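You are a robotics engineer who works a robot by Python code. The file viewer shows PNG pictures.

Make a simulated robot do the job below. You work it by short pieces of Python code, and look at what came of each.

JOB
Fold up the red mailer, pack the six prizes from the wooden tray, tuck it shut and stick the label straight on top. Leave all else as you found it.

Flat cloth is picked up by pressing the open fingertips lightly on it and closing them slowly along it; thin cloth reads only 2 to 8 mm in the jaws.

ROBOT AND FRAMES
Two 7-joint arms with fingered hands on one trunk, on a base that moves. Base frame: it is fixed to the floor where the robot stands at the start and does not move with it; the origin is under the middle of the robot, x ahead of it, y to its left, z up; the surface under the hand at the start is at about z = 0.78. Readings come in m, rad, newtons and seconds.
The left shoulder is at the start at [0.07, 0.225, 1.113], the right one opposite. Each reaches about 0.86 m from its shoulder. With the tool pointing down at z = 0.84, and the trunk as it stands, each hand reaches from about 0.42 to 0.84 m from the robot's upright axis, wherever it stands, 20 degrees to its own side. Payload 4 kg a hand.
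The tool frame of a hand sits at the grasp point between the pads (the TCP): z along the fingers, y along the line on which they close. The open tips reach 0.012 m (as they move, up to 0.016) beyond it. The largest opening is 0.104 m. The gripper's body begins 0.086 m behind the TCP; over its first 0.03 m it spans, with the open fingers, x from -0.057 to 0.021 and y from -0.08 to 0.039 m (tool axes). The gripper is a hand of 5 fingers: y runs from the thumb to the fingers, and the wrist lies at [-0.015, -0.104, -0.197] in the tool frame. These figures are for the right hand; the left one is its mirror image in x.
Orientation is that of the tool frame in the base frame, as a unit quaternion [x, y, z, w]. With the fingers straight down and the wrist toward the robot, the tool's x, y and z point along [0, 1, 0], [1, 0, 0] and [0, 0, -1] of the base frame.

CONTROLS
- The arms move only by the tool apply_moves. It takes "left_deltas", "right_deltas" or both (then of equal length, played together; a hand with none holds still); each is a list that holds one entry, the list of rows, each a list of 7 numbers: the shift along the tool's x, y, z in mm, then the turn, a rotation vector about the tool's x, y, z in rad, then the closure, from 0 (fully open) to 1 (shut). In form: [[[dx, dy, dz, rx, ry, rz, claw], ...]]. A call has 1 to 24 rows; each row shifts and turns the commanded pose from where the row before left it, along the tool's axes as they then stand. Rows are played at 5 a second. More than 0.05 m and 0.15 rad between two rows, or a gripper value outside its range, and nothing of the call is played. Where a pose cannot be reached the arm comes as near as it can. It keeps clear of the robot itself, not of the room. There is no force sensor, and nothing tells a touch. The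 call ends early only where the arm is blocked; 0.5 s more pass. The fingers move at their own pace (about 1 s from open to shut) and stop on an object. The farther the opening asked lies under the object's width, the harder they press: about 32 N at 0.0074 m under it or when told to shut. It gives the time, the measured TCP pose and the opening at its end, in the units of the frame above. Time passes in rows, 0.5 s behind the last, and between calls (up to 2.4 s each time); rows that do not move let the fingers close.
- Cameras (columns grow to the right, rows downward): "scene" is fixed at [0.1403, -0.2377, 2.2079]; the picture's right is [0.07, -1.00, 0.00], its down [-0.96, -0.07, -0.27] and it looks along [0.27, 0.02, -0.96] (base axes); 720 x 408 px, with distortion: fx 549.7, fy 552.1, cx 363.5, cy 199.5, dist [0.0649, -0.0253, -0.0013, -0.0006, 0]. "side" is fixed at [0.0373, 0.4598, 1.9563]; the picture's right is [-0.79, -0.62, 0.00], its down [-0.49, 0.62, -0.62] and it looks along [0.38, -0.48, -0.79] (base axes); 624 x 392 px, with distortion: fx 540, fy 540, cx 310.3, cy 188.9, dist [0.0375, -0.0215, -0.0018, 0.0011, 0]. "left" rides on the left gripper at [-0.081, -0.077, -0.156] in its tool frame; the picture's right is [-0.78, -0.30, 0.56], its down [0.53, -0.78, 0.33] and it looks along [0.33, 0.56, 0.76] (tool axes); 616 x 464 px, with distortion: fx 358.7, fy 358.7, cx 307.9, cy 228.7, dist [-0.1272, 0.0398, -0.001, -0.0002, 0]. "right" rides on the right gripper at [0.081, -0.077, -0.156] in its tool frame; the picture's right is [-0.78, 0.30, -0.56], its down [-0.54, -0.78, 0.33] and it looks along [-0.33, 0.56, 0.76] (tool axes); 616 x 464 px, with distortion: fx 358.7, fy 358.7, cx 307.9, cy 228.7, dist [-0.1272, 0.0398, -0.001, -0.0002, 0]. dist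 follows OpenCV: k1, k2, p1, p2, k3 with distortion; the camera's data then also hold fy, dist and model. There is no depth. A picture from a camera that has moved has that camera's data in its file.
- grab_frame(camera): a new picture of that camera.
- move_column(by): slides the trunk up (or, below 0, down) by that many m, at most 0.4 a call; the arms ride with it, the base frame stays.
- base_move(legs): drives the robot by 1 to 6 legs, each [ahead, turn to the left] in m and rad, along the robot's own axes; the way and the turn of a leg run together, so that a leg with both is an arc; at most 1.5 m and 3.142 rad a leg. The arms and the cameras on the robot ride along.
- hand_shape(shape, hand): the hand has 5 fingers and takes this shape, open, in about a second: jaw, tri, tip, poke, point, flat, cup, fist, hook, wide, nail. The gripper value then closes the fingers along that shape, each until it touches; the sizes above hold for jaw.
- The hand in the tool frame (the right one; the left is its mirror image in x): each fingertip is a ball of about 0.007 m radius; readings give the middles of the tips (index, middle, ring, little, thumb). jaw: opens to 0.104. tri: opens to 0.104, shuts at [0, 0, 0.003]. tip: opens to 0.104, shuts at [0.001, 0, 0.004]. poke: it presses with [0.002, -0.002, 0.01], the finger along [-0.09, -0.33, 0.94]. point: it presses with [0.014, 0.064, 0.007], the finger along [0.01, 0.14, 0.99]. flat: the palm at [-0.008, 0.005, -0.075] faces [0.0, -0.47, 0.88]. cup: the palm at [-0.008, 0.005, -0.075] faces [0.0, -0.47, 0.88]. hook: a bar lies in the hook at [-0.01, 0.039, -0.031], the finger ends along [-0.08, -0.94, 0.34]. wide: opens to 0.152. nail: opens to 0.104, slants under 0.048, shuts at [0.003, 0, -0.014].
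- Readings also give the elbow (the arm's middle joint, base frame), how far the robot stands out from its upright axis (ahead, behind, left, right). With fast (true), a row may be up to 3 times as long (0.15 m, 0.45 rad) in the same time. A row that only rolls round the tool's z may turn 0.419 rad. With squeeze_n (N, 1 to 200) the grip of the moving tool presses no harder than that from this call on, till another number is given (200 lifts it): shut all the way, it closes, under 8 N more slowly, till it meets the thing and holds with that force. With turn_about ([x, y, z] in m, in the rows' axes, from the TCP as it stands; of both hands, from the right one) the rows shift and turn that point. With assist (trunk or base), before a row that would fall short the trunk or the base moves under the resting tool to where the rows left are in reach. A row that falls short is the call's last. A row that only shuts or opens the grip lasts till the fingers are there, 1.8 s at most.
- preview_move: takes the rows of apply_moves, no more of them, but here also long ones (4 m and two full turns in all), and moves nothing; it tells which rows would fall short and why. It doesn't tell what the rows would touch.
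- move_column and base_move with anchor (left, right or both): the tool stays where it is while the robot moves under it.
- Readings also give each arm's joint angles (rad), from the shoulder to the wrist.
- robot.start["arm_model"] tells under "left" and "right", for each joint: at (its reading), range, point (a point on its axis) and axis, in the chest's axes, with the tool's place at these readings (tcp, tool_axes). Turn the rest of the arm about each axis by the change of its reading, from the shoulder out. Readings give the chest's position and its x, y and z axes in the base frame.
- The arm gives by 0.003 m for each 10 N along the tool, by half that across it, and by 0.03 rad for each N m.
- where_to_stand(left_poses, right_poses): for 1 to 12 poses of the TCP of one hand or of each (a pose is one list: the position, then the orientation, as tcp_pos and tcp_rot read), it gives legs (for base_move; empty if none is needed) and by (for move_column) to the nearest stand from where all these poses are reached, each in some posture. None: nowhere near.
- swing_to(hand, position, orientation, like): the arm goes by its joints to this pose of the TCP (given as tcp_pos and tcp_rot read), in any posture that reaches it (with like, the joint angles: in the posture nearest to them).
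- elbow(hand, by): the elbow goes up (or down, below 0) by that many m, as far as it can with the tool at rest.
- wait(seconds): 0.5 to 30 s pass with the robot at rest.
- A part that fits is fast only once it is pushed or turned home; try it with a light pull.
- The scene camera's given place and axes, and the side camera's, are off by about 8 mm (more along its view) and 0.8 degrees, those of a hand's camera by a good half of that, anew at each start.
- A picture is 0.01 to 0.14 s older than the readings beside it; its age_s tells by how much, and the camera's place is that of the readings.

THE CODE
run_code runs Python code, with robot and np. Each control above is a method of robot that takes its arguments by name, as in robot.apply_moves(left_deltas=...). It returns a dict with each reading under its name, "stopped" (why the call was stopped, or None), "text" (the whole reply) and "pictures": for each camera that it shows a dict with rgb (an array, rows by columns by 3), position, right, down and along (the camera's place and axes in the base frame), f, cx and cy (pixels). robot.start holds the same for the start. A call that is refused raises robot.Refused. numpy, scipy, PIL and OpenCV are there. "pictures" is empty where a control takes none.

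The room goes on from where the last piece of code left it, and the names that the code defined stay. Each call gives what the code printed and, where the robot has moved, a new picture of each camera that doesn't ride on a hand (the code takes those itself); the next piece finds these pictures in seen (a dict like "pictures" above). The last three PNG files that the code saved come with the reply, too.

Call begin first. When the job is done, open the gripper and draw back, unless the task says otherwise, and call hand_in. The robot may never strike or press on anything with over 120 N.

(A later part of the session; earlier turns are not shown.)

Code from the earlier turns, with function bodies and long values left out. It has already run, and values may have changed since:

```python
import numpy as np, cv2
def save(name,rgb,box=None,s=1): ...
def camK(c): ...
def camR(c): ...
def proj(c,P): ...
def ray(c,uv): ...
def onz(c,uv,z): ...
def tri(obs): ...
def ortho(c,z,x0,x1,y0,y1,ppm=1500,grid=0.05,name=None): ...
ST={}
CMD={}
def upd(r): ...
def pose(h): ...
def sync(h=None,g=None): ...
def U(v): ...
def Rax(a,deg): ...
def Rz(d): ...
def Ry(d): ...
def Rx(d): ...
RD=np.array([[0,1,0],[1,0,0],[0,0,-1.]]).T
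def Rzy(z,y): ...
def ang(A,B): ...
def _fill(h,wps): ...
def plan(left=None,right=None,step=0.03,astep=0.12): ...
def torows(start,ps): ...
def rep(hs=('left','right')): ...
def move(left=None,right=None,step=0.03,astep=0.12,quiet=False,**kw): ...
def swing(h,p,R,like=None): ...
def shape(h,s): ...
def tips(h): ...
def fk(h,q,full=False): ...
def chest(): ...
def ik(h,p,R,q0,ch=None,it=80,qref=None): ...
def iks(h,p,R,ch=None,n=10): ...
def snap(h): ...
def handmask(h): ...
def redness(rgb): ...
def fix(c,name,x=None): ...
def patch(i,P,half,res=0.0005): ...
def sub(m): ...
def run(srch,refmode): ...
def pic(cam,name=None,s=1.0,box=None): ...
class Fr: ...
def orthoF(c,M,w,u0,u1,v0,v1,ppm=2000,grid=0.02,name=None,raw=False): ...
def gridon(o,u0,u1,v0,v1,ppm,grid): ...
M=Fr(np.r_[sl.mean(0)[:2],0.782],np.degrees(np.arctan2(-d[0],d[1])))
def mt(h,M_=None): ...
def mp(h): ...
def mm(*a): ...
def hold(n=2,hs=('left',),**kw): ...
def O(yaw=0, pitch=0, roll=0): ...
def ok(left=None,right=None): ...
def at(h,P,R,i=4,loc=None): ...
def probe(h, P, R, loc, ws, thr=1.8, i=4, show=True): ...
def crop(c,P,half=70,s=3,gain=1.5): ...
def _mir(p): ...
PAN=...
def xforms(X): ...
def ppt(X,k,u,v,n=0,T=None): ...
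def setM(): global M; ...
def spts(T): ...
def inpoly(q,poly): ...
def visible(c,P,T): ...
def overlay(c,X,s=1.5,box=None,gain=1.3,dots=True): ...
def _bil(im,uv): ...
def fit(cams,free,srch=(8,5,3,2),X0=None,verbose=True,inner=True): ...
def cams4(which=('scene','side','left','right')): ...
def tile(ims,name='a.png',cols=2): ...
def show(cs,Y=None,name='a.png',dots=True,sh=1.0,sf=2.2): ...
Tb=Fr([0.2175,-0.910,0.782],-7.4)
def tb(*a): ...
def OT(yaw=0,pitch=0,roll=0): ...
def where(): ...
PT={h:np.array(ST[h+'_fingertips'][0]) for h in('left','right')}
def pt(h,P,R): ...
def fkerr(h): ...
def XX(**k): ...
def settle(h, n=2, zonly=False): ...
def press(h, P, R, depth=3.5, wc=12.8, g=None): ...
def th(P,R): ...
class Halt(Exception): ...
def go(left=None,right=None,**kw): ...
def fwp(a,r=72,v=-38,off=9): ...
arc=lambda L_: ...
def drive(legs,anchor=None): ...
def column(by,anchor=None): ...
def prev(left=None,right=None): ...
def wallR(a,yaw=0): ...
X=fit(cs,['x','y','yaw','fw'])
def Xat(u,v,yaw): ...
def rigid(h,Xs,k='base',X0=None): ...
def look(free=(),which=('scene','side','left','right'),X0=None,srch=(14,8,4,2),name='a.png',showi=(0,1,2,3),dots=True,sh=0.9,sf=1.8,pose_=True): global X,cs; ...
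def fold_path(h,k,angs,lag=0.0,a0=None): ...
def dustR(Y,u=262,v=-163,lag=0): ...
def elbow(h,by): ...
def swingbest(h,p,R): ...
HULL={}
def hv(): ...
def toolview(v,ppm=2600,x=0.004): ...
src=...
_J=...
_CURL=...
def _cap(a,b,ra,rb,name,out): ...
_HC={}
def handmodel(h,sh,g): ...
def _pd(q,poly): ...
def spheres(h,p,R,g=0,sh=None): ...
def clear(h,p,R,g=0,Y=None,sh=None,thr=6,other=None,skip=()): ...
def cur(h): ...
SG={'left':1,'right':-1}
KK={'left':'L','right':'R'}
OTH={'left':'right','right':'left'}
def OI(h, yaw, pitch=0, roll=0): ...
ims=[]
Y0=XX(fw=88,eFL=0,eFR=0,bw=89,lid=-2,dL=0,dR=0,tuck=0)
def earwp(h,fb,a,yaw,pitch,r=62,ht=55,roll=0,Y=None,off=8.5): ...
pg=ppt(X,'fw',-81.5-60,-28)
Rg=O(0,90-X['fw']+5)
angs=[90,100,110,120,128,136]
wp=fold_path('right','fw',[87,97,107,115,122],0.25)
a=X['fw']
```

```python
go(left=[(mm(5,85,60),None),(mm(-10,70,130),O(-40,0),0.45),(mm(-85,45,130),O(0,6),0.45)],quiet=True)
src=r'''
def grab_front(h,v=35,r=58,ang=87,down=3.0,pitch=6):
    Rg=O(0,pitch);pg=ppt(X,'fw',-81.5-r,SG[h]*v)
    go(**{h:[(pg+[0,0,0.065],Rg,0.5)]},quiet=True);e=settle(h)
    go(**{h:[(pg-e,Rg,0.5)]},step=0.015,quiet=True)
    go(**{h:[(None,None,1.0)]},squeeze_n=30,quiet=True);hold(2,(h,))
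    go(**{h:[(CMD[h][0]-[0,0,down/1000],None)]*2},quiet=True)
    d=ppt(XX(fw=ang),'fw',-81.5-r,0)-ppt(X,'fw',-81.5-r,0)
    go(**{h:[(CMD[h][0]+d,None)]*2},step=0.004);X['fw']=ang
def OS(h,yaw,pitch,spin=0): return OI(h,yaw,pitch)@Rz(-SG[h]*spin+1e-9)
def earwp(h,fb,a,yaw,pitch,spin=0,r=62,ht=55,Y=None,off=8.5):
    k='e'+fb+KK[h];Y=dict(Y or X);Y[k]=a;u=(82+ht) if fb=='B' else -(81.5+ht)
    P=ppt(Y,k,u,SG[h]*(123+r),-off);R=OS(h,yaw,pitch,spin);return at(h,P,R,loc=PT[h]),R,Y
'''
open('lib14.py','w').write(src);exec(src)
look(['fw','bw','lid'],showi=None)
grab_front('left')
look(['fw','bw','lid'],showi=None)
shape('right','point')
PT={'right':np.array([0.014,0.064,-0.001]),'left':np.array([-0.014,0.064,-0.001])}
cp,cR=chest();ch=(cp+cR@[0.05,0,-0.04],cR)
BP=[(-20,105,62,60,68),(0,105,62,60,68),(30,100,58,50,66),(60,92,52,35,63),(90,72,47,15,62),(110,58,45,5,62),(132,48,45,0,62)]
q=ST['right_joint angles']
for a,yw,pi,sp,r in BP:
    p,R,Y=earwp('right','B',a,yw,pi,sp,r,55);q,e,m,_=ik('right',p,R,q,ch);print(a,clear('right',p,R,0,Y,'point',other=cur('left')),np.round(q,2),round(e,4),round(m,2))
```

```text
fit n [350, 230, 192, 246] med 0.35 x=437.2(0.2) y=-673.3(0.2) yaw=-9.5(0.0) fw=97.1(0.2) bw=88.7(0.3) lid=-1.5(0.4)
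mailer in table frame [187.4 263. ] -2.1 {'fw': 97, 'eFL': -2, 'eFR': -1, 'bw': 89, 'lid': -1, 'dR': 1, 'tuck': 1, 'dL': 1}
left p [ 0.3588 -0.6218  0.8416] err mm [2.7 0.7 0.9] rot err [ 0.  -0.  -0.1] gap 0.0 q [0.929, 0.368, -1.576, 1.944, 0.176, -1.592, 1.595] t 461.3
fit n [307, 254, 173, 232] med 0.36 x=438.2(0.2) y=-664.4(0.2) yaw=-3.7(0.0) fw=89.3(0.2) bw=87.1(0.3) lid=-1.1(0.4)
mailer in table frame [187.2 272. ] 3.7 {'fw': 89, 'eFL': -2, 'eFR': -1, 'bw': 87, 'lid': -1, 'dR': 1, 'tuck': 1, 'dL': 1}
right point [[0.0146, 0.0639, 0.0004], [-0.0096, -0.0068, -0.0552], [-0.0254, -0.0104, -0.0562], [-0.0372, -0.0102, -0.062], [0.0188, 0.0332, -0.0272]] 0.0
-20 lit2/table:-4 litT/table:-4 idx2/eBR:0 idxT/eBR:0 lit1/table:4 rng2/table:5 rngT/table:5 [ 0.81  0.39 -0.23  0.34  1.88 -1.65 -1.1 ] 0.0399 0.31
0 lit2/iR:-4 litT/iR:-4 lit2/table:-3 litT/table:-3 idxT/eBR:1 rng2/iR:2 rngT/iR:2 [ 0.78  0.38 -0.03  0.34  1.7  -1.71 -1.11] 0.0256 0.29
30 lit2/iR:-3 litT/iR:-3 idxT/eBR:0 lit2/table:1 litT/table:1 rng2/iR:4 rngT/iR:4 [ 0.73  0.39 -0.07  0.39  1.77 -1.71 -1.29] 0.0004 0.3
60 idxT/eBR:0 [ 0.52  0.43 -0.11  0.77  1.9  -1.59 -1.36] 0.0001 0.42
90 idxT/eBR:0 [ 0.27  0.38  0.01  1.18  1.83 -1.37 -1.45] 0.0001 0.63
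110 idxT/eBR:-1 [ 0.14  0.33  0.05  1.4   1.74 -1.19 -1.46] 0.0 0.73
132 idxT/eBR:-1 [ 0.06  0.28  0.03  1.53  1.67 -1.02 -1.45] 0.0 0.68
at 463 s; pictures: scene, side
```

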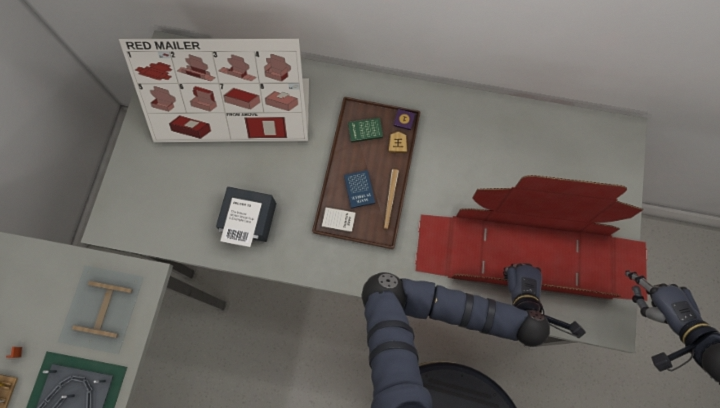

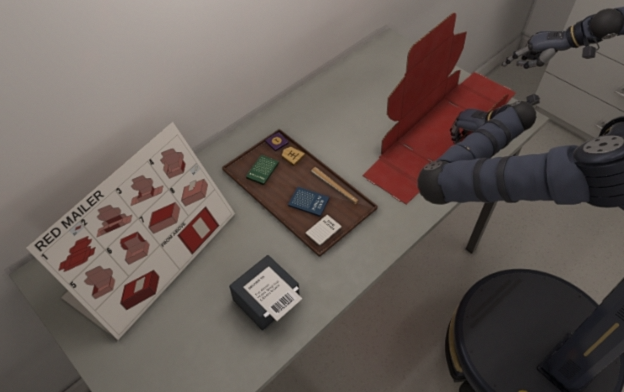

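```python
def slide(h,u,v,yaw,up=0.003,n=3):
    a=Tb.inv([X['x']/1000,X['y']/1000,0.782])*1000;y0=X['yaw']-Tb.yaw
    Xs=[Xat(a[0]+(u-a[0])*t,a[1]+(v-a[1])*t,y0+(yaw-y0)*t) for t in np.linspace(0,1,n+1)[1:]]
    go(**{h:[(CMD[h][0]+[0,0,up],None)]},quiet=True)
    go(**{h:rigid(h,Xs)},step=0.008,astep=0.04,quiet=True);hold(2,(h,))
    go(**{h:[(CMD[h][0]-[0,0,up],None)]*2},quiet=True)
    look(['fw','bw','lid'],X0=Xs[-1],srch=(20,12,6,3,2),showi=None)
go(right=[(mm(-90,-300,190),O(35,20))],quiet=True)
slide('left',165,262,-14)
drive([[0.04,0]],'left');column(-0.03,'left')
look(['fw','bw','lid'],showi=None)
BP=[(-20,102,52,62,68),(0,102,52,62,68),(30,98,50,52,66),(60,90,48,35,63),(90,72,46,15,62),(110,58,45,5,62),(132,48,45,0,62)]
def chk(h,wps,g=0,sh=None):
    q=ST[h+'_joint angles']
    for p,R,Y in wps:
        q,e,m,_=ik(h,p,R,q);print(clear(h,p,R,g,Y,sh,other=cur(OTH[h])),'| q4 %.2f err %.3f margin %.2f'%(q[3],e,m))
W=[earwp('right','B',a,yw,pi,sp,r,58) for a,yw,pi,sp,r in BP];chk('right',W)
```

```text
fit n [389, 290, 176, 273] med 0.38 x=414.2(0.2) y=-671.5(0.2) yaw=-21.8(0.0) fw=91.5(0.3) bw=87.0(0.3) lid=-1.4(0.4)
mailer in table frame [164.3 261.8] -14.4 {'fw': 92, 'eFL': -2, 'eFR': -1, 'bw': 87, 'lid': -1, 'dR': 1, 'tuck': 1, 'dL': 1}
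base None [-0.0564, -0.5438, -0.193] [-319.  326.  444.] -3.7
column None [-0.0579, -0.5451, 1.1988]
fit n [395, 260, 177, 185] med 0.41 x=413.2(0.2) y=-671.5(0.2) yaw=-22.0(0.0) fw=89.4(0.2) bw=86.9(0.3) lid=-1.3(0.4)
mailer in table frame [163.3 261.8] -14.6 {'fw': 89, 'eFL': -2, 'eFR': -1, 'bw': 87, 'lid': -1, 'dR': 1, 'tuck': 1, 'dL': 1}
idx2/eBR:0 idxT/eBR:0 | q4 1.27 err 0.000 margin 0.76
idxT/eBR:1 idx2/eBR:3 | q4 1.36 err 0.000 margin 0.75
idxT/eBR:0 | q4 1.45 err 0.000 margin 0.75
idxT/eBR:0 | q4 1.49 err 0.000 margin 0.76
idxT/eBR:0 | q4 1.64 err 0.000 margin 0.69
idxT/eBR:-1 | q4 1.77 err 0.000 margin 0.65
idxT/eBR:-1 | q4 1.83 err 0.000 margin 0.67
at 472 s; pictures: scene, side
```

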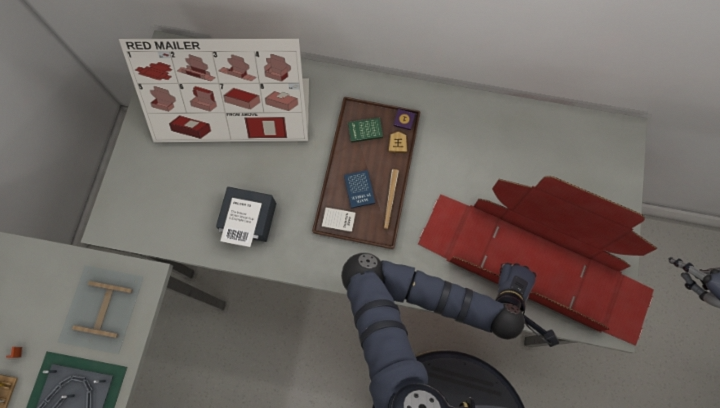

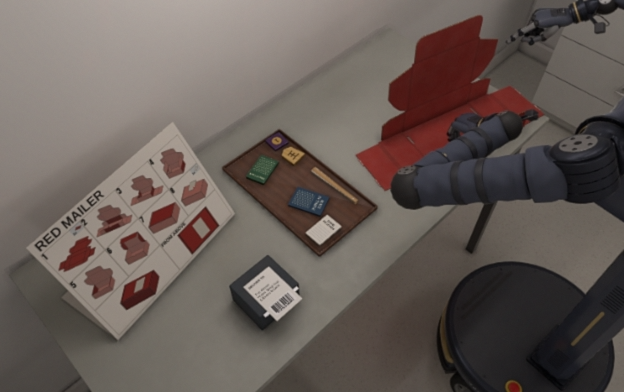

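```python
def earpath(h,fb,tab,angs,ht=55):
    t=np.array(tab,float);return [earwp(h,fb,a,*[np.interp(a,t[:,0],t[:,i]) for i in(1,2,3,4)],ht) for a in angs]
def pr(W): return [(w[0],w[1]) for w in W]
W=earpath('right','B',BP,[-12,0,12,24,36,48,60]);p,R,_=W[0]
pre=p+M.R@[0,-0.06,0.01]
for q_ in(pre+M.R@[-0.03,-0.03,0.04],pre,p): print(clear('right',q_,R))
go(right=[(pre+M.R@[-0.03,-0.03,0.04],R),(pre,R),(p,R)],quiet=True)
go(right=pr(W),step=0.008,astep=0.06)
look(['fw','bw','lid','eBR'],X0=XX(eBR=55),showi=(0,1,3))
```

```text
right p [ 0.3476 -0.8651  0.794 ] err mm [ 1.  -3.2 -1.5] rot err [ 0.  -0.1 -0.5] gap 0.0963 q [-0.042, 0.813, -0.297, 1.487, 2.426, -0.85, -1.398] t 478.1
fit n [352, 196, 179, 248] med 0.47 x=411.5(0.2) y=-671.0(0.3) yaw=-22.6(0.0) fw=90.3(0.2) bw=94.1(0.4) lid=-13.8(0.6) eBR=51.5(0.4)
mailer in table frame [161.6 262. ] -15.2 {'fw': 90, 'eFL': -2, 'eFR': -1, 'bw': 94, 'lid': -14, 'dR': 1, 'tuck': 1, 'dL': 1, 'eBR': 51}
at 478 s; pictures: scene, side, a.png
```

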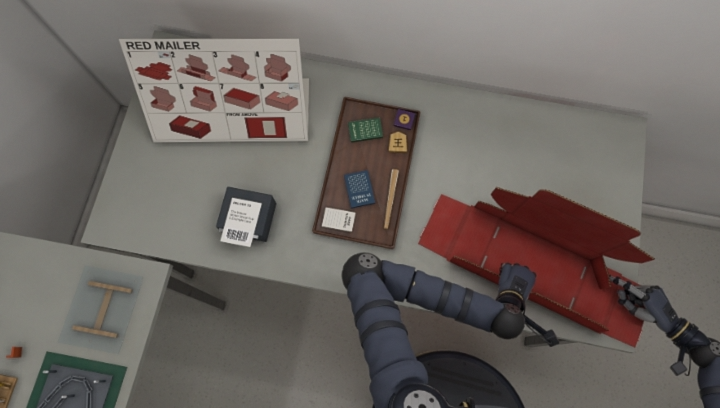

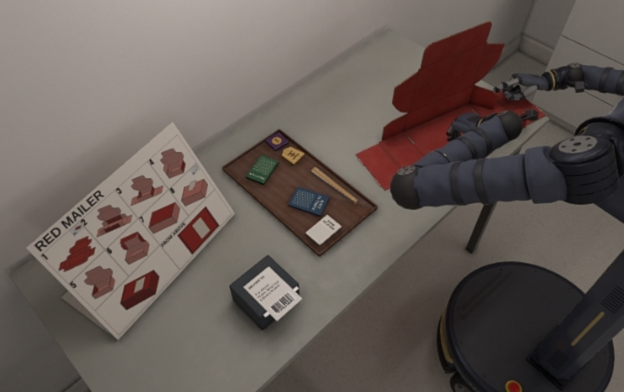

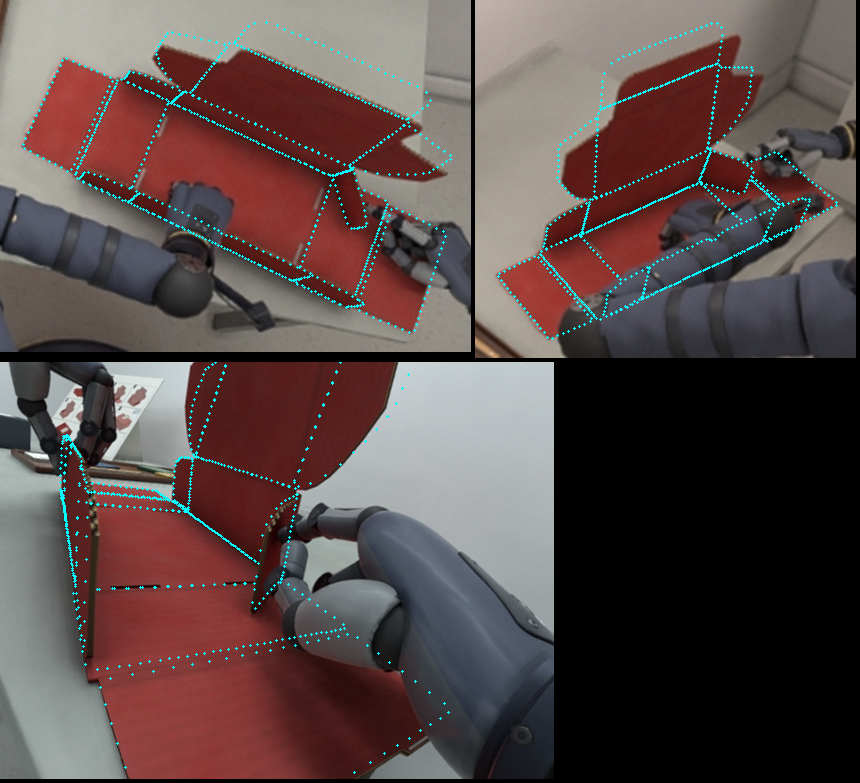

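```python
X.update(bw=92,lid=0)
W=earpath('right','B',BP,[66,78,90,100,110,120,128,134])
go(right=pr(W),step=0.008,astep=0.06)
look(['fw','bw','lid','eBR'],X0=XX(eBR=125,bw=90),showi=(0,3),name='b.png')
hold(8,('right',))
X.update(bw=89)
go(right=pr(earpath('right','B',BP,[120,105,90,75,65])),step=0.01,astep=0.08,quiet=True)
go(right=[(CMD['right'][0]+M.R@[-0.01,-0.05,0.03],None)],quiet=True)
look(['fw','bw','lid','eBR'],X0=XX(eBR=92),showi=(0,3))
```

```text
right p [ 0.3718 -0.7942  0.7892] err mm [ 0.3 -0.6 -1.5] rot err [ 0.1 -0.  -0.2] gap 0.0963 q [-0.25, 0.6, -0.283, 1.834, 2.157, -0.246, -1.712] t 481.5
fit n [402, 248, 182, 56] med 0.43 x=413.1(0.2) y=-669.8(0.2) yaw=-21.4(0.1) fw=90.1(0.3) bw=87.1(0.3) lid=-0.5(0.5) eBR=128.9(0.5)
mailer in table frame [163.  263.4] -14.0 {'fw': 90, 'eFL': -2, 'eFR': -1, 'bw': 87, 'lid': -1, 'dR': 1, 'tuck': 1, 'dL': 1, 'eBR': 129}
fit n [413, 278, 188, 267] med 0.45 x=413.8(0.2) y=-669.9(0.2) yaw=-21.1(0.0) fw=89.5(0.2) bw=84.3(0.3) lid=-1.4(0.4) eBR=90.4(0.4)
mailer in table frame [163.7 263.4] -13.7 {'fw': 89, 'eFL': -2, 'eFR': -1, 'bw': 84, 'lid': -1, 'dR': 1, 'tuck': 1, 'dL': 1, 'eBR': 90}
at 487 s; pictures: scene, side, b.png, a.png
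```

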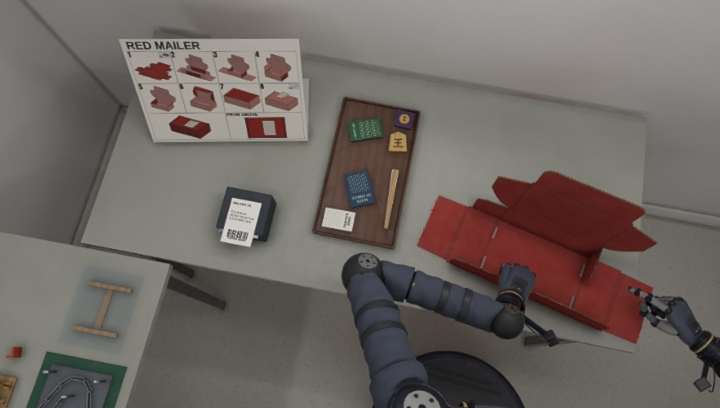

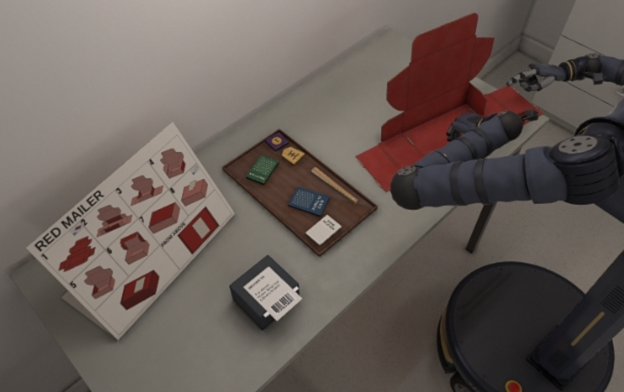

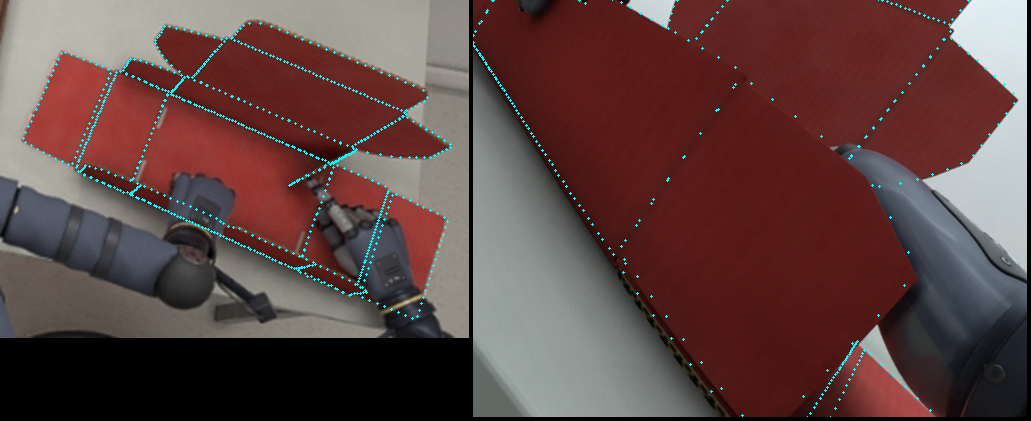

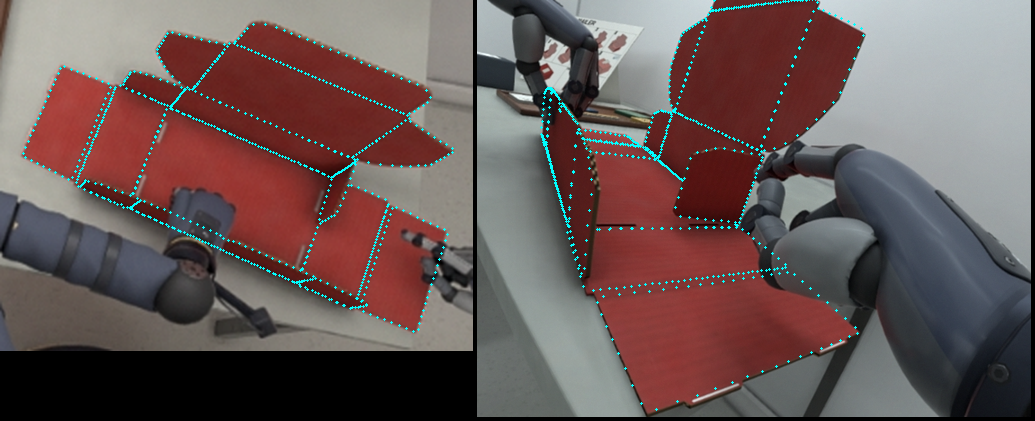

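```python
FP=[(-20,38,40,0,62),(0,38,40,0,62),(30,50,40,0,62),(60,68,40,0,62),(90,88,40,0,62),(110,98,36,0,62),(134,102,32,0,62)]
W=earpath('right','F',FP,[-14,0,15,30,45,60,75,90,105,118,128,134]);chk('right',W[::2]+W[-1:])
p,R,_=W[0];pre=p+M.R@[-0.02,-0.06,0.04]
print(clear('right',pre,R));print(prev(right=[(pre,R)]+pr(W)))
```

```text
idxT/eFR:0 idx2/eFR:3 | q4 2.14 err 0.000 margin 0.37
idxT/eFR:-1 idx2/eFR:6 | q4 2.05 err 0.000 margin 0.46
idxT/eFR:-1 | q4 1.86 err 0.000 margin 0.65
idxT/eFR:-1 | q4 1.59 err 0.000 margin 0.71
idxT/eFR:-1 | q4 1.38 err 0.000 margin 0.59
idxT/eFR:-1 mid1/eBR:5 mid2/eBR:5 idx2/eFR:6 rng1/eBR:6 rng2/eBR:6 | q4 1.40 err 0.000 margin 0.60
idxT/eFR:-1 rng1/eBR:-1 rng2/eBR:-1 mid1/eBR:1 mid2/eBR:1 idx2/eFR:5 | q4 1.42 err 0.000 margin 0.61

every row is in reach
right fingertips at the last pose, as now bent (base frame): [[0.354, -0.741, 0.836], [0.364, -0.833, 0.848], [0.378, -0.84, 0.851], [0.389, -0.844, 0.855], [0.344, -0.78, 0.842]]
at 487 s; pictures: scene, side
```

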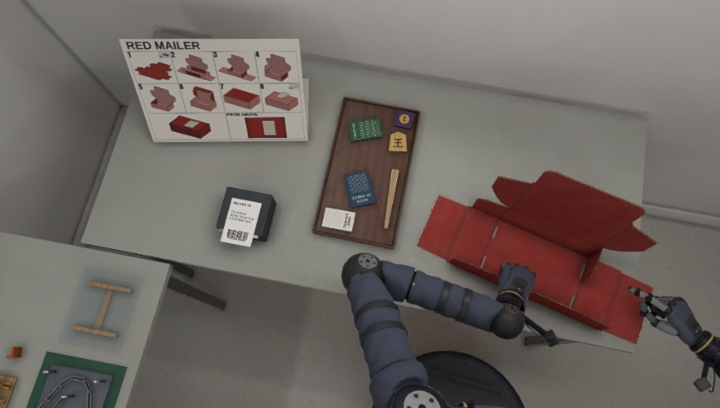

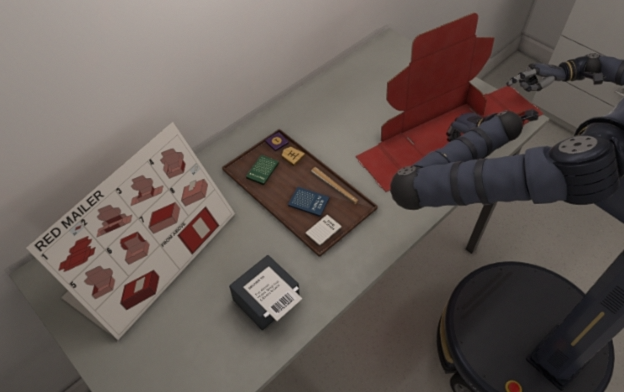

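```python
src=r'''
def safe(h,wps,thr=3,skip=(),**kw):
    P=plan(**{h:wps},step=0.012,astep=0.06)[h];bad=[]
    for i,(p,R,g) in enumerate(P):
        s=clear(h,p,R,g,thr=thr,skip=skip,other=cur(OTH[h]))
        s=' '.join(a for a in s.split() if 'other' not in a or int(a.split(':')[-1])<8)
        if s: bad.append((i,len(P),s))
    if bad:
        print('UNSAFE',bad[0],bad[len(bad)//2],bad[-1]);raise Halt('clearance')
    kw.setdefault('quiet',True);return go(**{h:wps},**kw)
'''
open('lib15.py','w').write(src);exec(src)
FP=[(-20,38,40,0,62),(0,38,40,0,62),(30,50,40,0,62),(60,68,40,0,62),(90,85,38,0,62),(110,92,32,0,62),(134,94,27,0,62)]
W=earpath('right','F',FP,[-14,0,15,30,45,60,75,90,105,118,128,134]);chk('right',W[-1:])
p,R,_=W[0];pre=p+M.R@[-0.02,-0.06,0.04]
safe('right',[(CMD['right'][0]+M.R@[0,-0.04,0.04],None),(pre,R),(p,R)])
go(right=pr(W),step=0.008,astep=0.06)
look(['fw','bw','lid','eFR','eBR'],X0=XX(eFR=128),showi=None)
hold(8,('right',))
go(right=pr(earpath('right','F',FP,[120,105,90,75,65])),step=0.01,astep=0.08,quiet=True)
go(right=[(CMD['right'][0]+M.R@[0,-0.06,0.04],None)],quiet=True)
look(['fw','bw','lid','eBR','eFR'],X0=XX(eFR=92),showi=(0,3))
```

```text
idxT/eFR:-1 idx2/eFR:4 rng1/eBR:5 rng2/eBR:5 | q4 1.61 err 0.000 margin 0.76
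right p [ 0.3507 -0.7989  0.8063] err mm [ 0.5 -1.9 -2.7] rot err [-0.  -0.2 -0.2] gap 0.0 q [0.253, 0.77, -0.464, 1.602, 1.892, -1.131, -1.412] t 496.3
fit n [400, 257, 199, 187] med 0.46 x=417.0(0.2) y=-664.4(0.2) yaw=-17.0(0.1) fw=92.0(0.2) bw=83.5(0.3) lid=-0.7(0.5) eFR=137.7(0.8) eBR=79.9(1.0)
mailer in table frame [166.2 269.3] -9.6 {'fw': 92, 'eFL': -2, 'eFR': 138, 'bw': 83, 'lid': -1, 'dR': 1, 'tuck': 1, 'dL': 1, 'eBR': 80}
fit n [400, 268, 192, 233] med 0.43 x=415.6(0.2) y=-665.9(0.2) yaw=-17.8(0.1) fw=91.7(0.3) bw=83.7(0.3) lid=-1.1(0.4) eBR=92.0(1.1) eFR=98.3(0.9)
mailer in table frame [165.  267.6] -10.4 {'fw': 92, 'eFL': -2, 'eFR': 98, 'bw': 84, 'lid': -1, 'dR': 1, 'tuck': 1, 'dL': 1, 'eBR': 92}
at 502 s; pictures: scene, side, a.png
```

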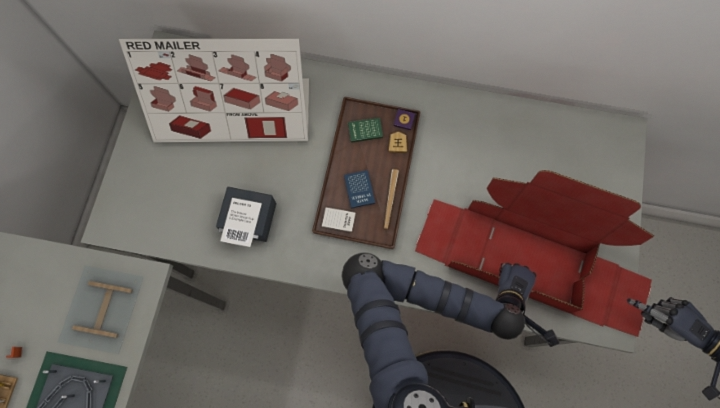

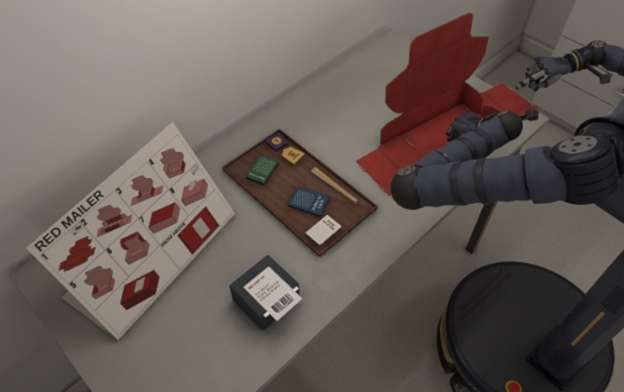

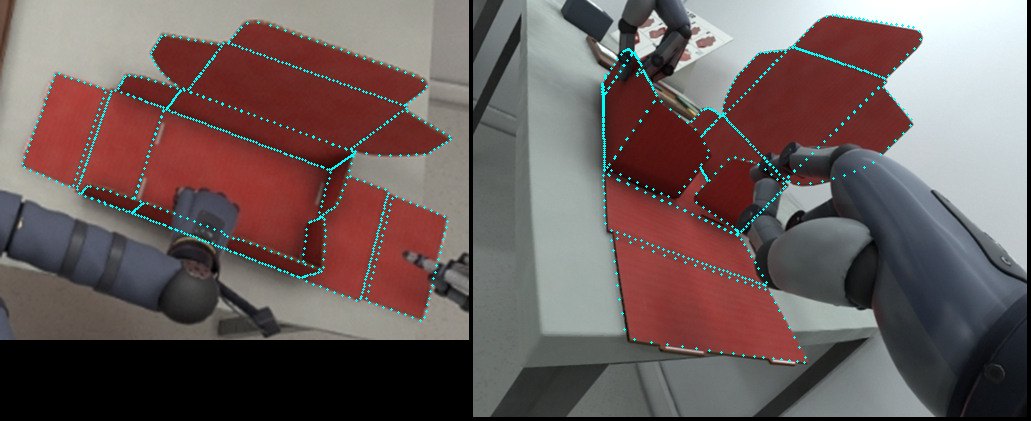

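```python
src=r'''
def let_go(h,up=0.075):
    go(**{h:[(CMD[h][0]+[0,0,0.003],None)]},quiet=True)
    go(**{h:[(None,None,0.5)]},quiet=True)
    go(**{h:[(CMD[h][0]+[0,0,up],None)]},quiet=True)
def park(h,u=-80,v=260,w=190,yaw=30,pitch=10,g=0.5):
    safe(h,[(mm(u,SG[h]*v,w),OI(h,yaw,pitch),g)])
def grab_front(h,v=35,r=58,ang=89,down=3.0,pitch=6,yaw=5.5):
    Rg=OI(h,yaw,pitch);pg=ppt(X,'fw',-81.5-r,SG[h]*v)
    safe(h,[(pg+[0,0,0.065],Rg,0.5)]);e=settle(h)
    go(**{h:[(pg-e,Rg,0.5)]},step=0.015,quiet=True)
    go(**{h:[(None,None,1.0)]},squeeze_n=30,quiet=True);hold(2,(h,))
    go(**{h:[(CMD[h][0]-[0,0,down/1000],None)]*2},quiet=True)
    d=ppt(XX(fw=ang),'fw',-81.5-r,0)-ppt(X,'fw',-81.5-r,0)
    go(**{h:[(CMD[h][0]+d,None)]*2},step=0.004,quiet=True);X['fw']=ang
'''
open('lib16.py','w').write(src);exec(src)
safe('right',[(CMD['right'][0]+M.R@[-0.02,-0.03,0.08],None),(mm(-80,-260,170),OI('right',30,10))])
let_go('left');park('left');shape('right','jaw')
look(['fw','bw','lid','eBR','eFR'],showi=None)
grab_front('right')
look(['fw','bw','lid'],showi=None)
slide('right',170,280,8)
shape('left','point')
W=earpath('left','B',BP,[-12,0,24,48,78,100,120,134]);chk('left',W)
```

```text
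right jaw [[0.0066, 0.0587, 0.0019], [-0.0117, 0.0499, 0.0042], [-0.0282, 0.0537, 0.0013], [-0.0429, 0.0466, -0.0133], [0.0008, -0.0562, 0.0019]] 0.0906
fit n [409, 331, 282, 270] med 0.47 x=414.5(0.2) y=-666.6(0.2) yaw=-18.7(0.0) fw=91.7(0.3) bw=84.4(0.3) lid=-1.7(0.5) eBR=91.1(0.5) eFR=97.7(0.9)
mailer in table frame [164.  266.7] -11.3 {'fw': 92, 'eFL': -2, 'eFR': 98, 'bw': 84, 'lid': -2, 'dR': 1, 'tuck': 1, 'dL': 1, 'eBR': 91}
right hand would fall short: row 1 (row 1: joint 4 at its end (1 is at the shoulder); short by 0.227 m and 0.454 rad; another posture of the arm reaches the last pose; with assist the robot looks for a place from which the rows are in reach)
right fingertips at the last pose, as now bent (base frame): [[0.385, -0.681, 0.911], [0.382, -0.698, 0.909], [0.379, -0.715, 0.913], [0.369, -0.728, 0.93], [0.268, -0.662, 0.898]]
Traceback (most recent call last):
  File "code71", line 22, in <module>
    grab_front('right')
    ~~~~~~~~~~^^^^^^^^^
Halt: preview
at 514 s; pictures: scene, side
```

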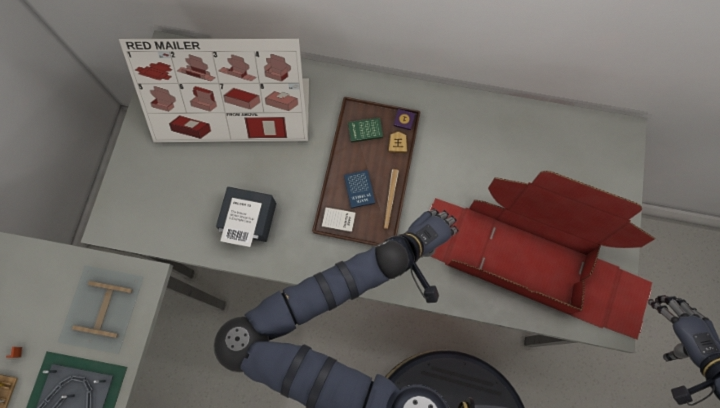

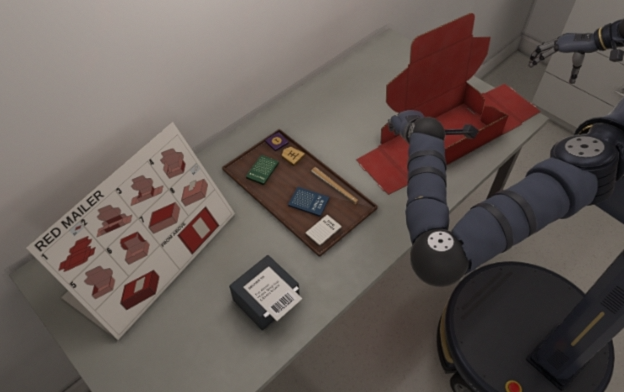

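```python
rep();print(ST['right_elbow'])
Rg=OI('right',5.5,6);pg=ppt(X,'fw',-81.5-58,-35)+[0,0,0.065]
for o in iks('right',pg,Rg): print(o[0],o[1],Tb.inv(o[2][3]))
for o in iks('right',*CMD['right'][:2]): print('cur',o[0],o[1],Tb.inv(o[2][3]))
```

```text
left p [ 0.4199 -0.3931  0.9749] err mm [0.8 0.7 2.9] rot err [-0.1 -0.2  0.1] gap 0.0509 q [1.246, 1.475, -1.401, 2.323, 1.194, -0.682, 0.337] t 511.3
right p [ 0.2616 -0.8911  0.9484] err mm [ 1.8 -2.3 -3.6] rot err [ 0.5 -0.6  1.2] gap 0.0906 q [-0.749, 1.213, 0.552, 2.51, 0.96, -0.855, 0.382] t 511.3
[-0.1479, -1.0747, 1.1063]
[ 1.7266  0.3402 -2.1313  2.3576 -2.4767  1.5435 -0.8997] 0.1556377771455666 [ 0.0449 -0.0147  0.4524]
[ 0.0282 -0.0967 -0.6297  2.358  -0.4988 -1.7641  0.3839] 0.1553132698762445 [-0.2352  0.1404  0.0867]
[ 0.4403  0.3107 -0.9681  2.358  -0.1085 -1.9523  0.9898] 0.05484737858485711 [-0.1224  0.0044  0.1296]
at 514 s; pictures: none, as the robot has not moved
```

```python
drive([[-0.05,0]]);column(0.03)
swing('right',mm(-110,-190,200),OI('right',20,10),like=[0.9,1.1,-1.2,2.2,0.6,-1.2,0.9])
look(['fw','bw','lid','eBR','eFR'],showi=None)
grab_front('right')
look(['fw','bw','lid'],showi=None)
slide('right',160,280,10)
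shape('left','point')
W=earpath('left','B',BP,[-12,0,24,48,78,100,120,134]);chk('left',W);rep()
```

```text
base None [-0.105, -0.5322, -0.193] [-368.  329.  413.] -3.7
column None [-0.1061, -0.5346, 1.2227]
Traceback (most recent call last):
  File "code73", line 3, in <module>
    swing('right',mm(-110,-190,200),OI('right',20,10),like=[0.9,1.1,-1.2,2.2,0.6,-1.2,0.9])
    ~~~~~^^^^^^^^^^^^^^^^^^^^^^^^^^^^^^^^^^^^^^^^^^^^^^^^^^^^^^^^^^^^^^^^^^^^^^^^^^^^^^^^^^
Refused: it found no way there; nothing moved
at 519 s; pictures: scene, side
```

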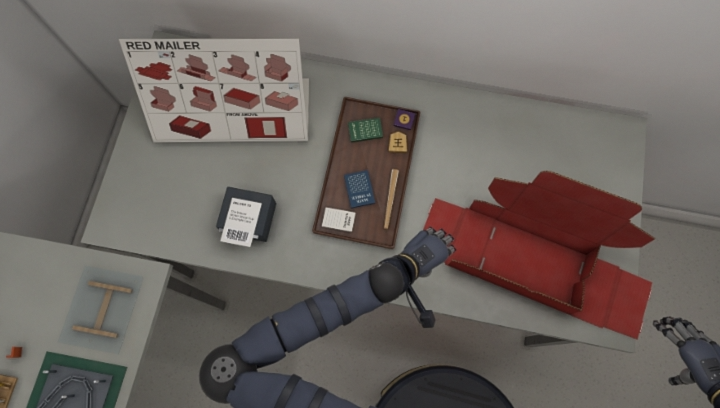

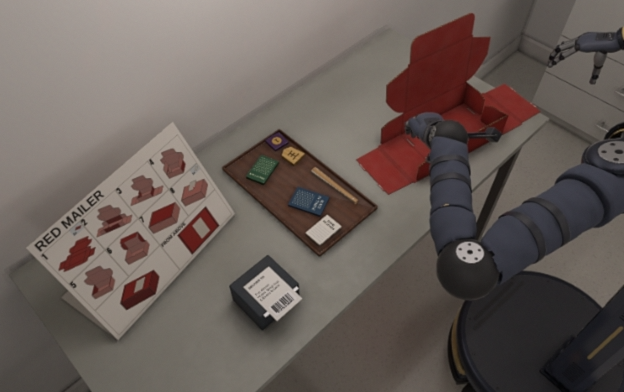

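```python
def home(h):
    cp,cR=chest();p=cp+cR@[0.50,SG[h]*0.42,0];p[2]=1.02
    return swing(h,p,cR@Rz(-SG[h]*15)@RD,like=[1.0,1.2,-1.1,2.0,1.0,-1.2,0.7])
home('right')
look(['fw','bw','lid','eBR','eFR'],showi=None)
safe('right',[(mm(-70,-150,170),OI('right',15,5),0.5)]);rep(['right'])
grab_front('right')
look(['fw','bw','lid'],showi=None)
slide('right',160,280,10)
shape('left','point')
W=earpath('left','B',BP,[-12,0,24,48,78,100,120,134]);chk('left',W);rep()
```

```text
right p [ 0.3061 -1.0406  1.0188] err mm [ 0.3  0.7 -1.2] rot err [-0.1 -0.1  0.2] gap 0.096 q [0.721, 1.496, -0.717, 1.892, 1.438, -0.951, 0.131] t 524.4
fit n [419, 337, 371, 106] med 0.38 x=414.7(0.2) y=-666.3(0.2) yaw=-18.8(0.0) fw=91.5(0.3) bw=84.2(0.3) lid=-1.3(0.4) eBR=91.8(0.5) eFR=99.6(0.8)
mailer in table frame [164.2 267.1] -11.4 {'fw': 92, 'eFL': -2, 'eFR': 100, 'bw': 84, 'lid': -1, 'dR': 1, 'tuck': 1, 'dL': 1, 'eBR': 92}
right p [ 0.3003 -0.7873  0.9496] err mm [ 0.3 -1.6 -2.4] rot err [ 0.1 -0.1  0.1] gap 0.0492 q [0.667, 0.932, -0.93, 2.389, 0.478, -1.463, 1.056] t 529.3
fit n [361, 255, 314, 183] med 0.31 x=416.3(0.2) y=-672.6(0.2) yaw=-23.4(0.0) fw=89.6(0.3) bw=84.4(0.4) lid=-1.7(0.5)
mailer in table frame [166.6 261. ] -16.0 {'fw': 90, 'eFL': -2, 'eFR': 100, 'bw': 84, 'lid': -2, 'dR': 1, 'tuck': 1, 'dL': 1, 'eBR': 92}
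fit n [337, 278, 321, 188] med 0.43 x=412.9(0.2) y=-662.4(0.2) yaw=-3.1(0.0) fw=91.0(0.2) bw=85.1(0.3) lid=-2.0(0.4)
mailer in table frame [161.9 270.7] 4.3 {'fw': 91, 'eFL': -2, 'eFR': 100, 'bw': 85, 'lid': -2, 'dR': 1, 'tuck': 1, 'dL': 1, 'eBR': 92}
left point [[-0.0134, 0.0653, -0.0007], [0.0102, -0.0081, -0.0555], [0.0258, -0.0098, -0.057], [0.0383, -0.0114, -0.0599], [-0.0176, 0.0338, -0.0283]] 0.0
idx2/eBL:0 idxT/eBL:0 | q4 1.00 err 0.000 margin 0.75
idxT/eBL:1 idx2/eBL:2 | q4 1.08 err 0.000 margin 0.76
idxT/eBL:1 idx2/eBL:6 | q4 1.17 err 0.000 margin 0.75
idxT/eBL:0 | q4 1.23 err 0.000 margin 0.72
idxT/eBL:0 | q4 1.35 err 0.000 margin 0.66
idxT/eBL:-1 | q4 1.47 err 0.000 margin 0.62
idxT/eBL:-1 | q4 1.57 err 0.000 margin 0.62
idxT/eBL:-1 | q4 1.59 err 0.000 margin 0.63
left p [ 0.369  -0.3837  1.0048] err mm [-0.4  1.2 -0.7] rot err [-0.1 -0.   0.3] gap 0.0 q [1.169, 1.473, -1.323, 2.325, 1.194, -0.689, 0.333] t 544.0
right p [ 0.3317 -0.6905  0.8389] err mm [ 0.2 -0.4  2.3] rot err [ 0.2  0.1 -0.1] gap 0.0 q [0.684, 0.703, -1.262, 2.086, 0.257, -1.138, 0.977] t 544.0
at 544 s; pictures: scene, side
```

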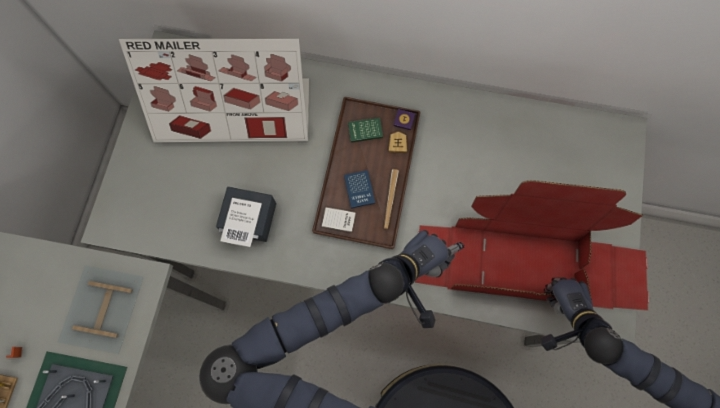

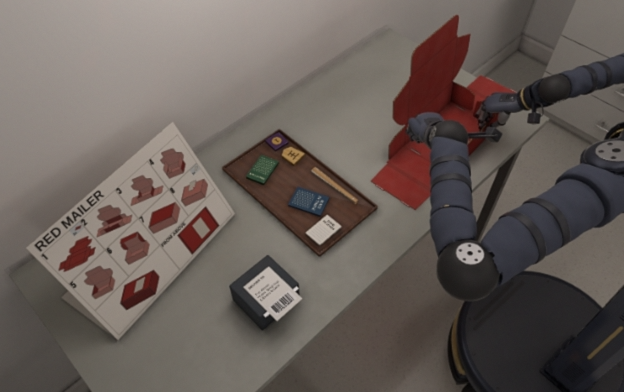

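```python
src=open('lib13.py').read().replace("    if other is not None:","""    on=(q[:,0]>0.13-r)&(q[:,1]>0.615-r)&(q[:,1]<0.85+r);d=(q[:,2]-r-TRAYH)*1000
    if 'tray' not in skip:
        for n in set(N[on&(d<thr)]): res.append((round(float(d[(N==n)&on].min())),str(n),'tray'))
    if other is not None:""")
TRAYH=0.032
open('lib13.py','w').write(src);exec(src)
W=earpath('left','B',BP,[-12,0,12,24,36,48,60]);p,R,_=W[0]
pre=p+M.R@[0,0.06,0.015]
safe('left',[(pre+M.R@[-0.04,0.03,0.06],R),(pre,R)]);e=settle('left');print(e)
go(left=[(p-e,R)],quiet=True)
go(left=[(a-e,b) for a,b in pr(W)],step=0.008,astep=0.06)
look(['fw','bw','lid','eBL'],X0=XX(eBL=52,bw=92),showi=None)
X.update(bw=90)
go(left=[(a-e,b) for a,b in pr(earpath('left','B',BP,[66,78,90,100,110,120,128,133]))],step=0.008,astep=0.06)
look(['fw','bw','lid','eBL'],X0=XX(eBL=127,bw=87),showi=None)
hold(8)
go(left=pr(earpath('left','B',BP,[120,105,90,75,65])),step=0.01,astep=0.08,quiet=True)
go(left=[(CMD['left'][0]+M.R@[-0.01,0.05,0.03],None)],quiet=True)
look(['fw','bw','lid','eBL'],X0=XX(eBL=90,bw=85),showi=(0,2))
```

```text
UNSAFE (19, 21, 'lit2/tray:2 litT/tray:2') (20, 21, 'lit2/tray:-6 litT/tray:-6 lit1/tray:0') (20, 21, 'lit2/tray:-6 litT/tray:-6 lit1/tray:0')
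Traceback (most recent call last):
  File "code75", line 10, in <module>
    safe('left',[(pre+M.R@[-0.04,0.03,0.06],R),(pre,R)]);e=settle('left');print(e)
    ~~~~^^^^^^^^^^^^^^^^^^^^^^^^^^^^^^^^^^^^^^^^^^^^^^^^
Halt: clearance
at 544 s; pictures: none, as the robot has not moved
```

```python
pre=p+M.R@[0.003,0.035,0.025]
safe('left',[(pre+M.R@[-0.04,0.04,0.06],R),(pre,R)]);e=settle('left');print(e,clear('left',p,R))
go(left=[(p-e,R)],quiet=True)
go(left=[(a-e,b) for a,b in pr(W)],step=0.008,astep=0.06)
look(['fw','bw','lid','eBL'],X0=XX(eBL=52,bw=92),showi=None)
X.update(bw=90)
go(left=[(a-e,b) for a,b in pr(earpath('left','B',BP,[66,78,90,100,110,120,128,133]))],step=0.008,astep=0.06)
look(['fw','bw','lid','eBL'],X0=XX(eBL=127,bw=87),showi=None)
hold(8)
go(left=pr(earpath('left','B',BP,[120,105,90,75,65])),step=0.01,astep=0.08,quiet=True)
go(left=[(CMD['left'][0]+M.R@[-0.01,0.05,0.03],None)],quiet=True)
look(['fw','bw','lid','eBL'],X0=XX(eBL=90,bw=85),showi=(0,2))
```

```text
[ 0.0011  0.0028 -0.0012] palm/tray:4
left p [ 0.4353 -0.4616  0.7969] err mm [ 1.5  2.9 -1.2] rot err [-0.1 -0.   0.5] gap 0.0959 q [0.272, 0.675, -0.569, 1.253, 2.409, -0.84, -1.421] t 551.7
fit n [361, 323, 256, 182] med 0.43 x=412.0(0.2) y=-659.0(0.3) yaw=-0.4(0.0) fw=91.2(0.2) bw=93.2(0.3) lid=-2.0(0.4) eBL=58.4(0.6)
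mailer in table frame [160.6 274. ] 7.0 {'fw': 91, 'eFL': -2, 'eFR': 100, 'bw': 93, 'lid': -2, 'dR': 1, 'tuck': 1, 'dL': 1, 'eBR': 92, 'eBL': 58}
left p [ 0.4257 -0.5308  0.7954] err mm [2.5 1.6 1.7] rot err [-0.2 -0.2  0.3] gap 0.0959 q [-0.014, 0.489, -0.471, 1.637, 2.152, -0.197, -1.751] t 555.4
fit n [321, 344, 56, 188] med 0.41 x=411.6(0.2) y=-658.9(0.2) yaw=-0.3(0.1) fw=90.6(0.2) bw=84.7(0.3) lid=-1.5(0.5) eBL=132.3(1.1)
mailer in table frame [160.1 274. ] 7.1 {'fw': 91, 'eFL': -2, 'eFR': 100, 'bw': 85, 'lid': -2, 'dR': 1, 'tuck': 1, 'dL': 1, 'eBR': 92, 'eBL': 132}
fit n [363, 343, 284, 203] med 0.43 x=411.7(0.2) y=-658.5(0.3) yaw=-0.3(0.0) fw=90.7(0.2) bw=81.3(0.3) lid=-1.2(0.4) eBL=96.7(0.7)
mailer in table frame [160.2 274.4] 7.1 {'fw': 91, 'eFL': -2, 'eFR': 100, 'bw': 81, 'lid': -1, 'dR': 1, 'tuck': 1, 'dL': 1, 'eBR': 92, 'eBL': 97}
at 561 s; pictures: scene, side, a.png
```

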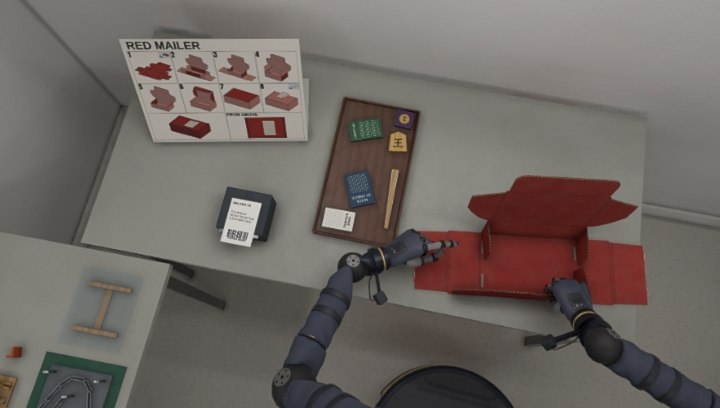

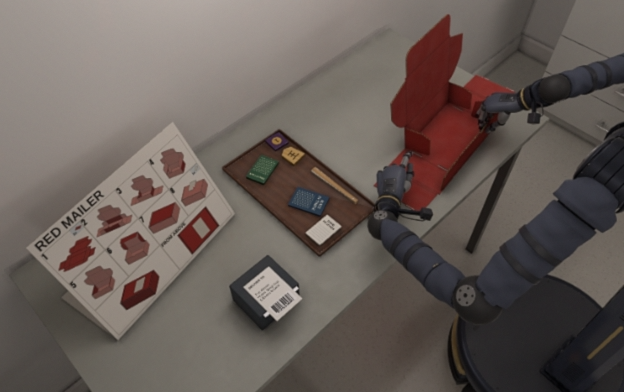

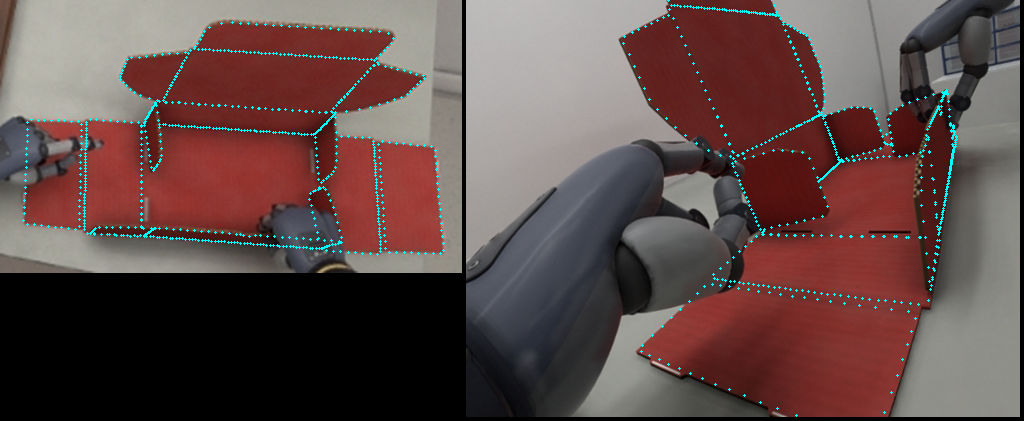

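```python
W=earpath('left','F',FP,[-14,0,15,30,45,60,75,90,105,116,123,127]);chk('left',W[::5]+W[-1:])
p,R,_=W[0];pre=p+M.R@[-0.02,0.06,0.04]
safe('left',[(CMD['left'][0]+M.R@[0,0.04,0.04],None),(pre,R),(p,R)])
go(left=pr(W),step=0.008,astep=0.06)
look(['fw','bw','lid','eFL'],X0=XX(eFL=125),showi=None)
hold(8)
go(left=pr(earpath('left','F',FP,[115,105,90,75,65])),step=0.01,astep=0.08,quiet=True)
go(left=[(CMD['left'][0]+M.R@[0,0.06,0.04],None)],quiet=True)
look(['fw','bw','lid','eBL','eFL','eBR','eFR'],X0=XX(eFL=92),showi=(0,2))
```

```text
idxT/eFL:0 idx2/eFL:4 | q4 2.05 err 0.000 margin 0.46
idxT/eFL:-1 | q4 1.62 err 0.000 margin 0.74
idxT/eFL:-1 idx2/eFL:5 | q4 1.37 err 0.000 margin 0.78
idxT/eFL:-1 idx2/eFL:4 | q4 1.38 err 0.000 margin 0.79
left p [ 0.4056 -0.5111  0.8059] err mm [ 2.1  0.  -0.6] rot err [-0.2  0.2 -0. ] gap 0.0961 q [0.456, 0.642, -0.688, 1.374, 1.941, -1.04, -1.484] t 569.7
fit n [341, 307, 161, 202] med 0.39 x=411.0(0.1) y=-659.4(0.2) yaw=-0.7(0.0) fw=91.7(0.3) bw=80.1(0.3) lid=-0.0(0.4) eFL=125.4(0.7)
mailer in table frame [159.6 273.5] 6.7 {'fw': 92, 'eFL': 125, 'eFR': 100, 'bw': 80, 'lid': 0, 'dR': 1, 'tuck': 1, 'dL': 1, 'eBR': 92, 'eBL': 97}
fit n [368, 374, 279, 218] med 0.36 x=410.6(0.2) y=-659.1(0.2) yaw=-0.6(0.0) fw=91.9(0.2) bw=80.5(0.3) lid=-0.7(0.4) eBL=94.8(0.4) eFL=90.8(0.7) eBR=92.3(0.9) eFR=97.7(1.1)
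mailer in table frame [159.2 273.7] 6.8 {'fw': 92, 'eFL': 91, 'eFR': 98, 'bw': 80, 'lid': -1, 'dR': 1, 'tuck': 1, 'dL': 1, 'eBR': 92, 'eBL': 95}
at 576 s; pictures: scene, side, a.png
```

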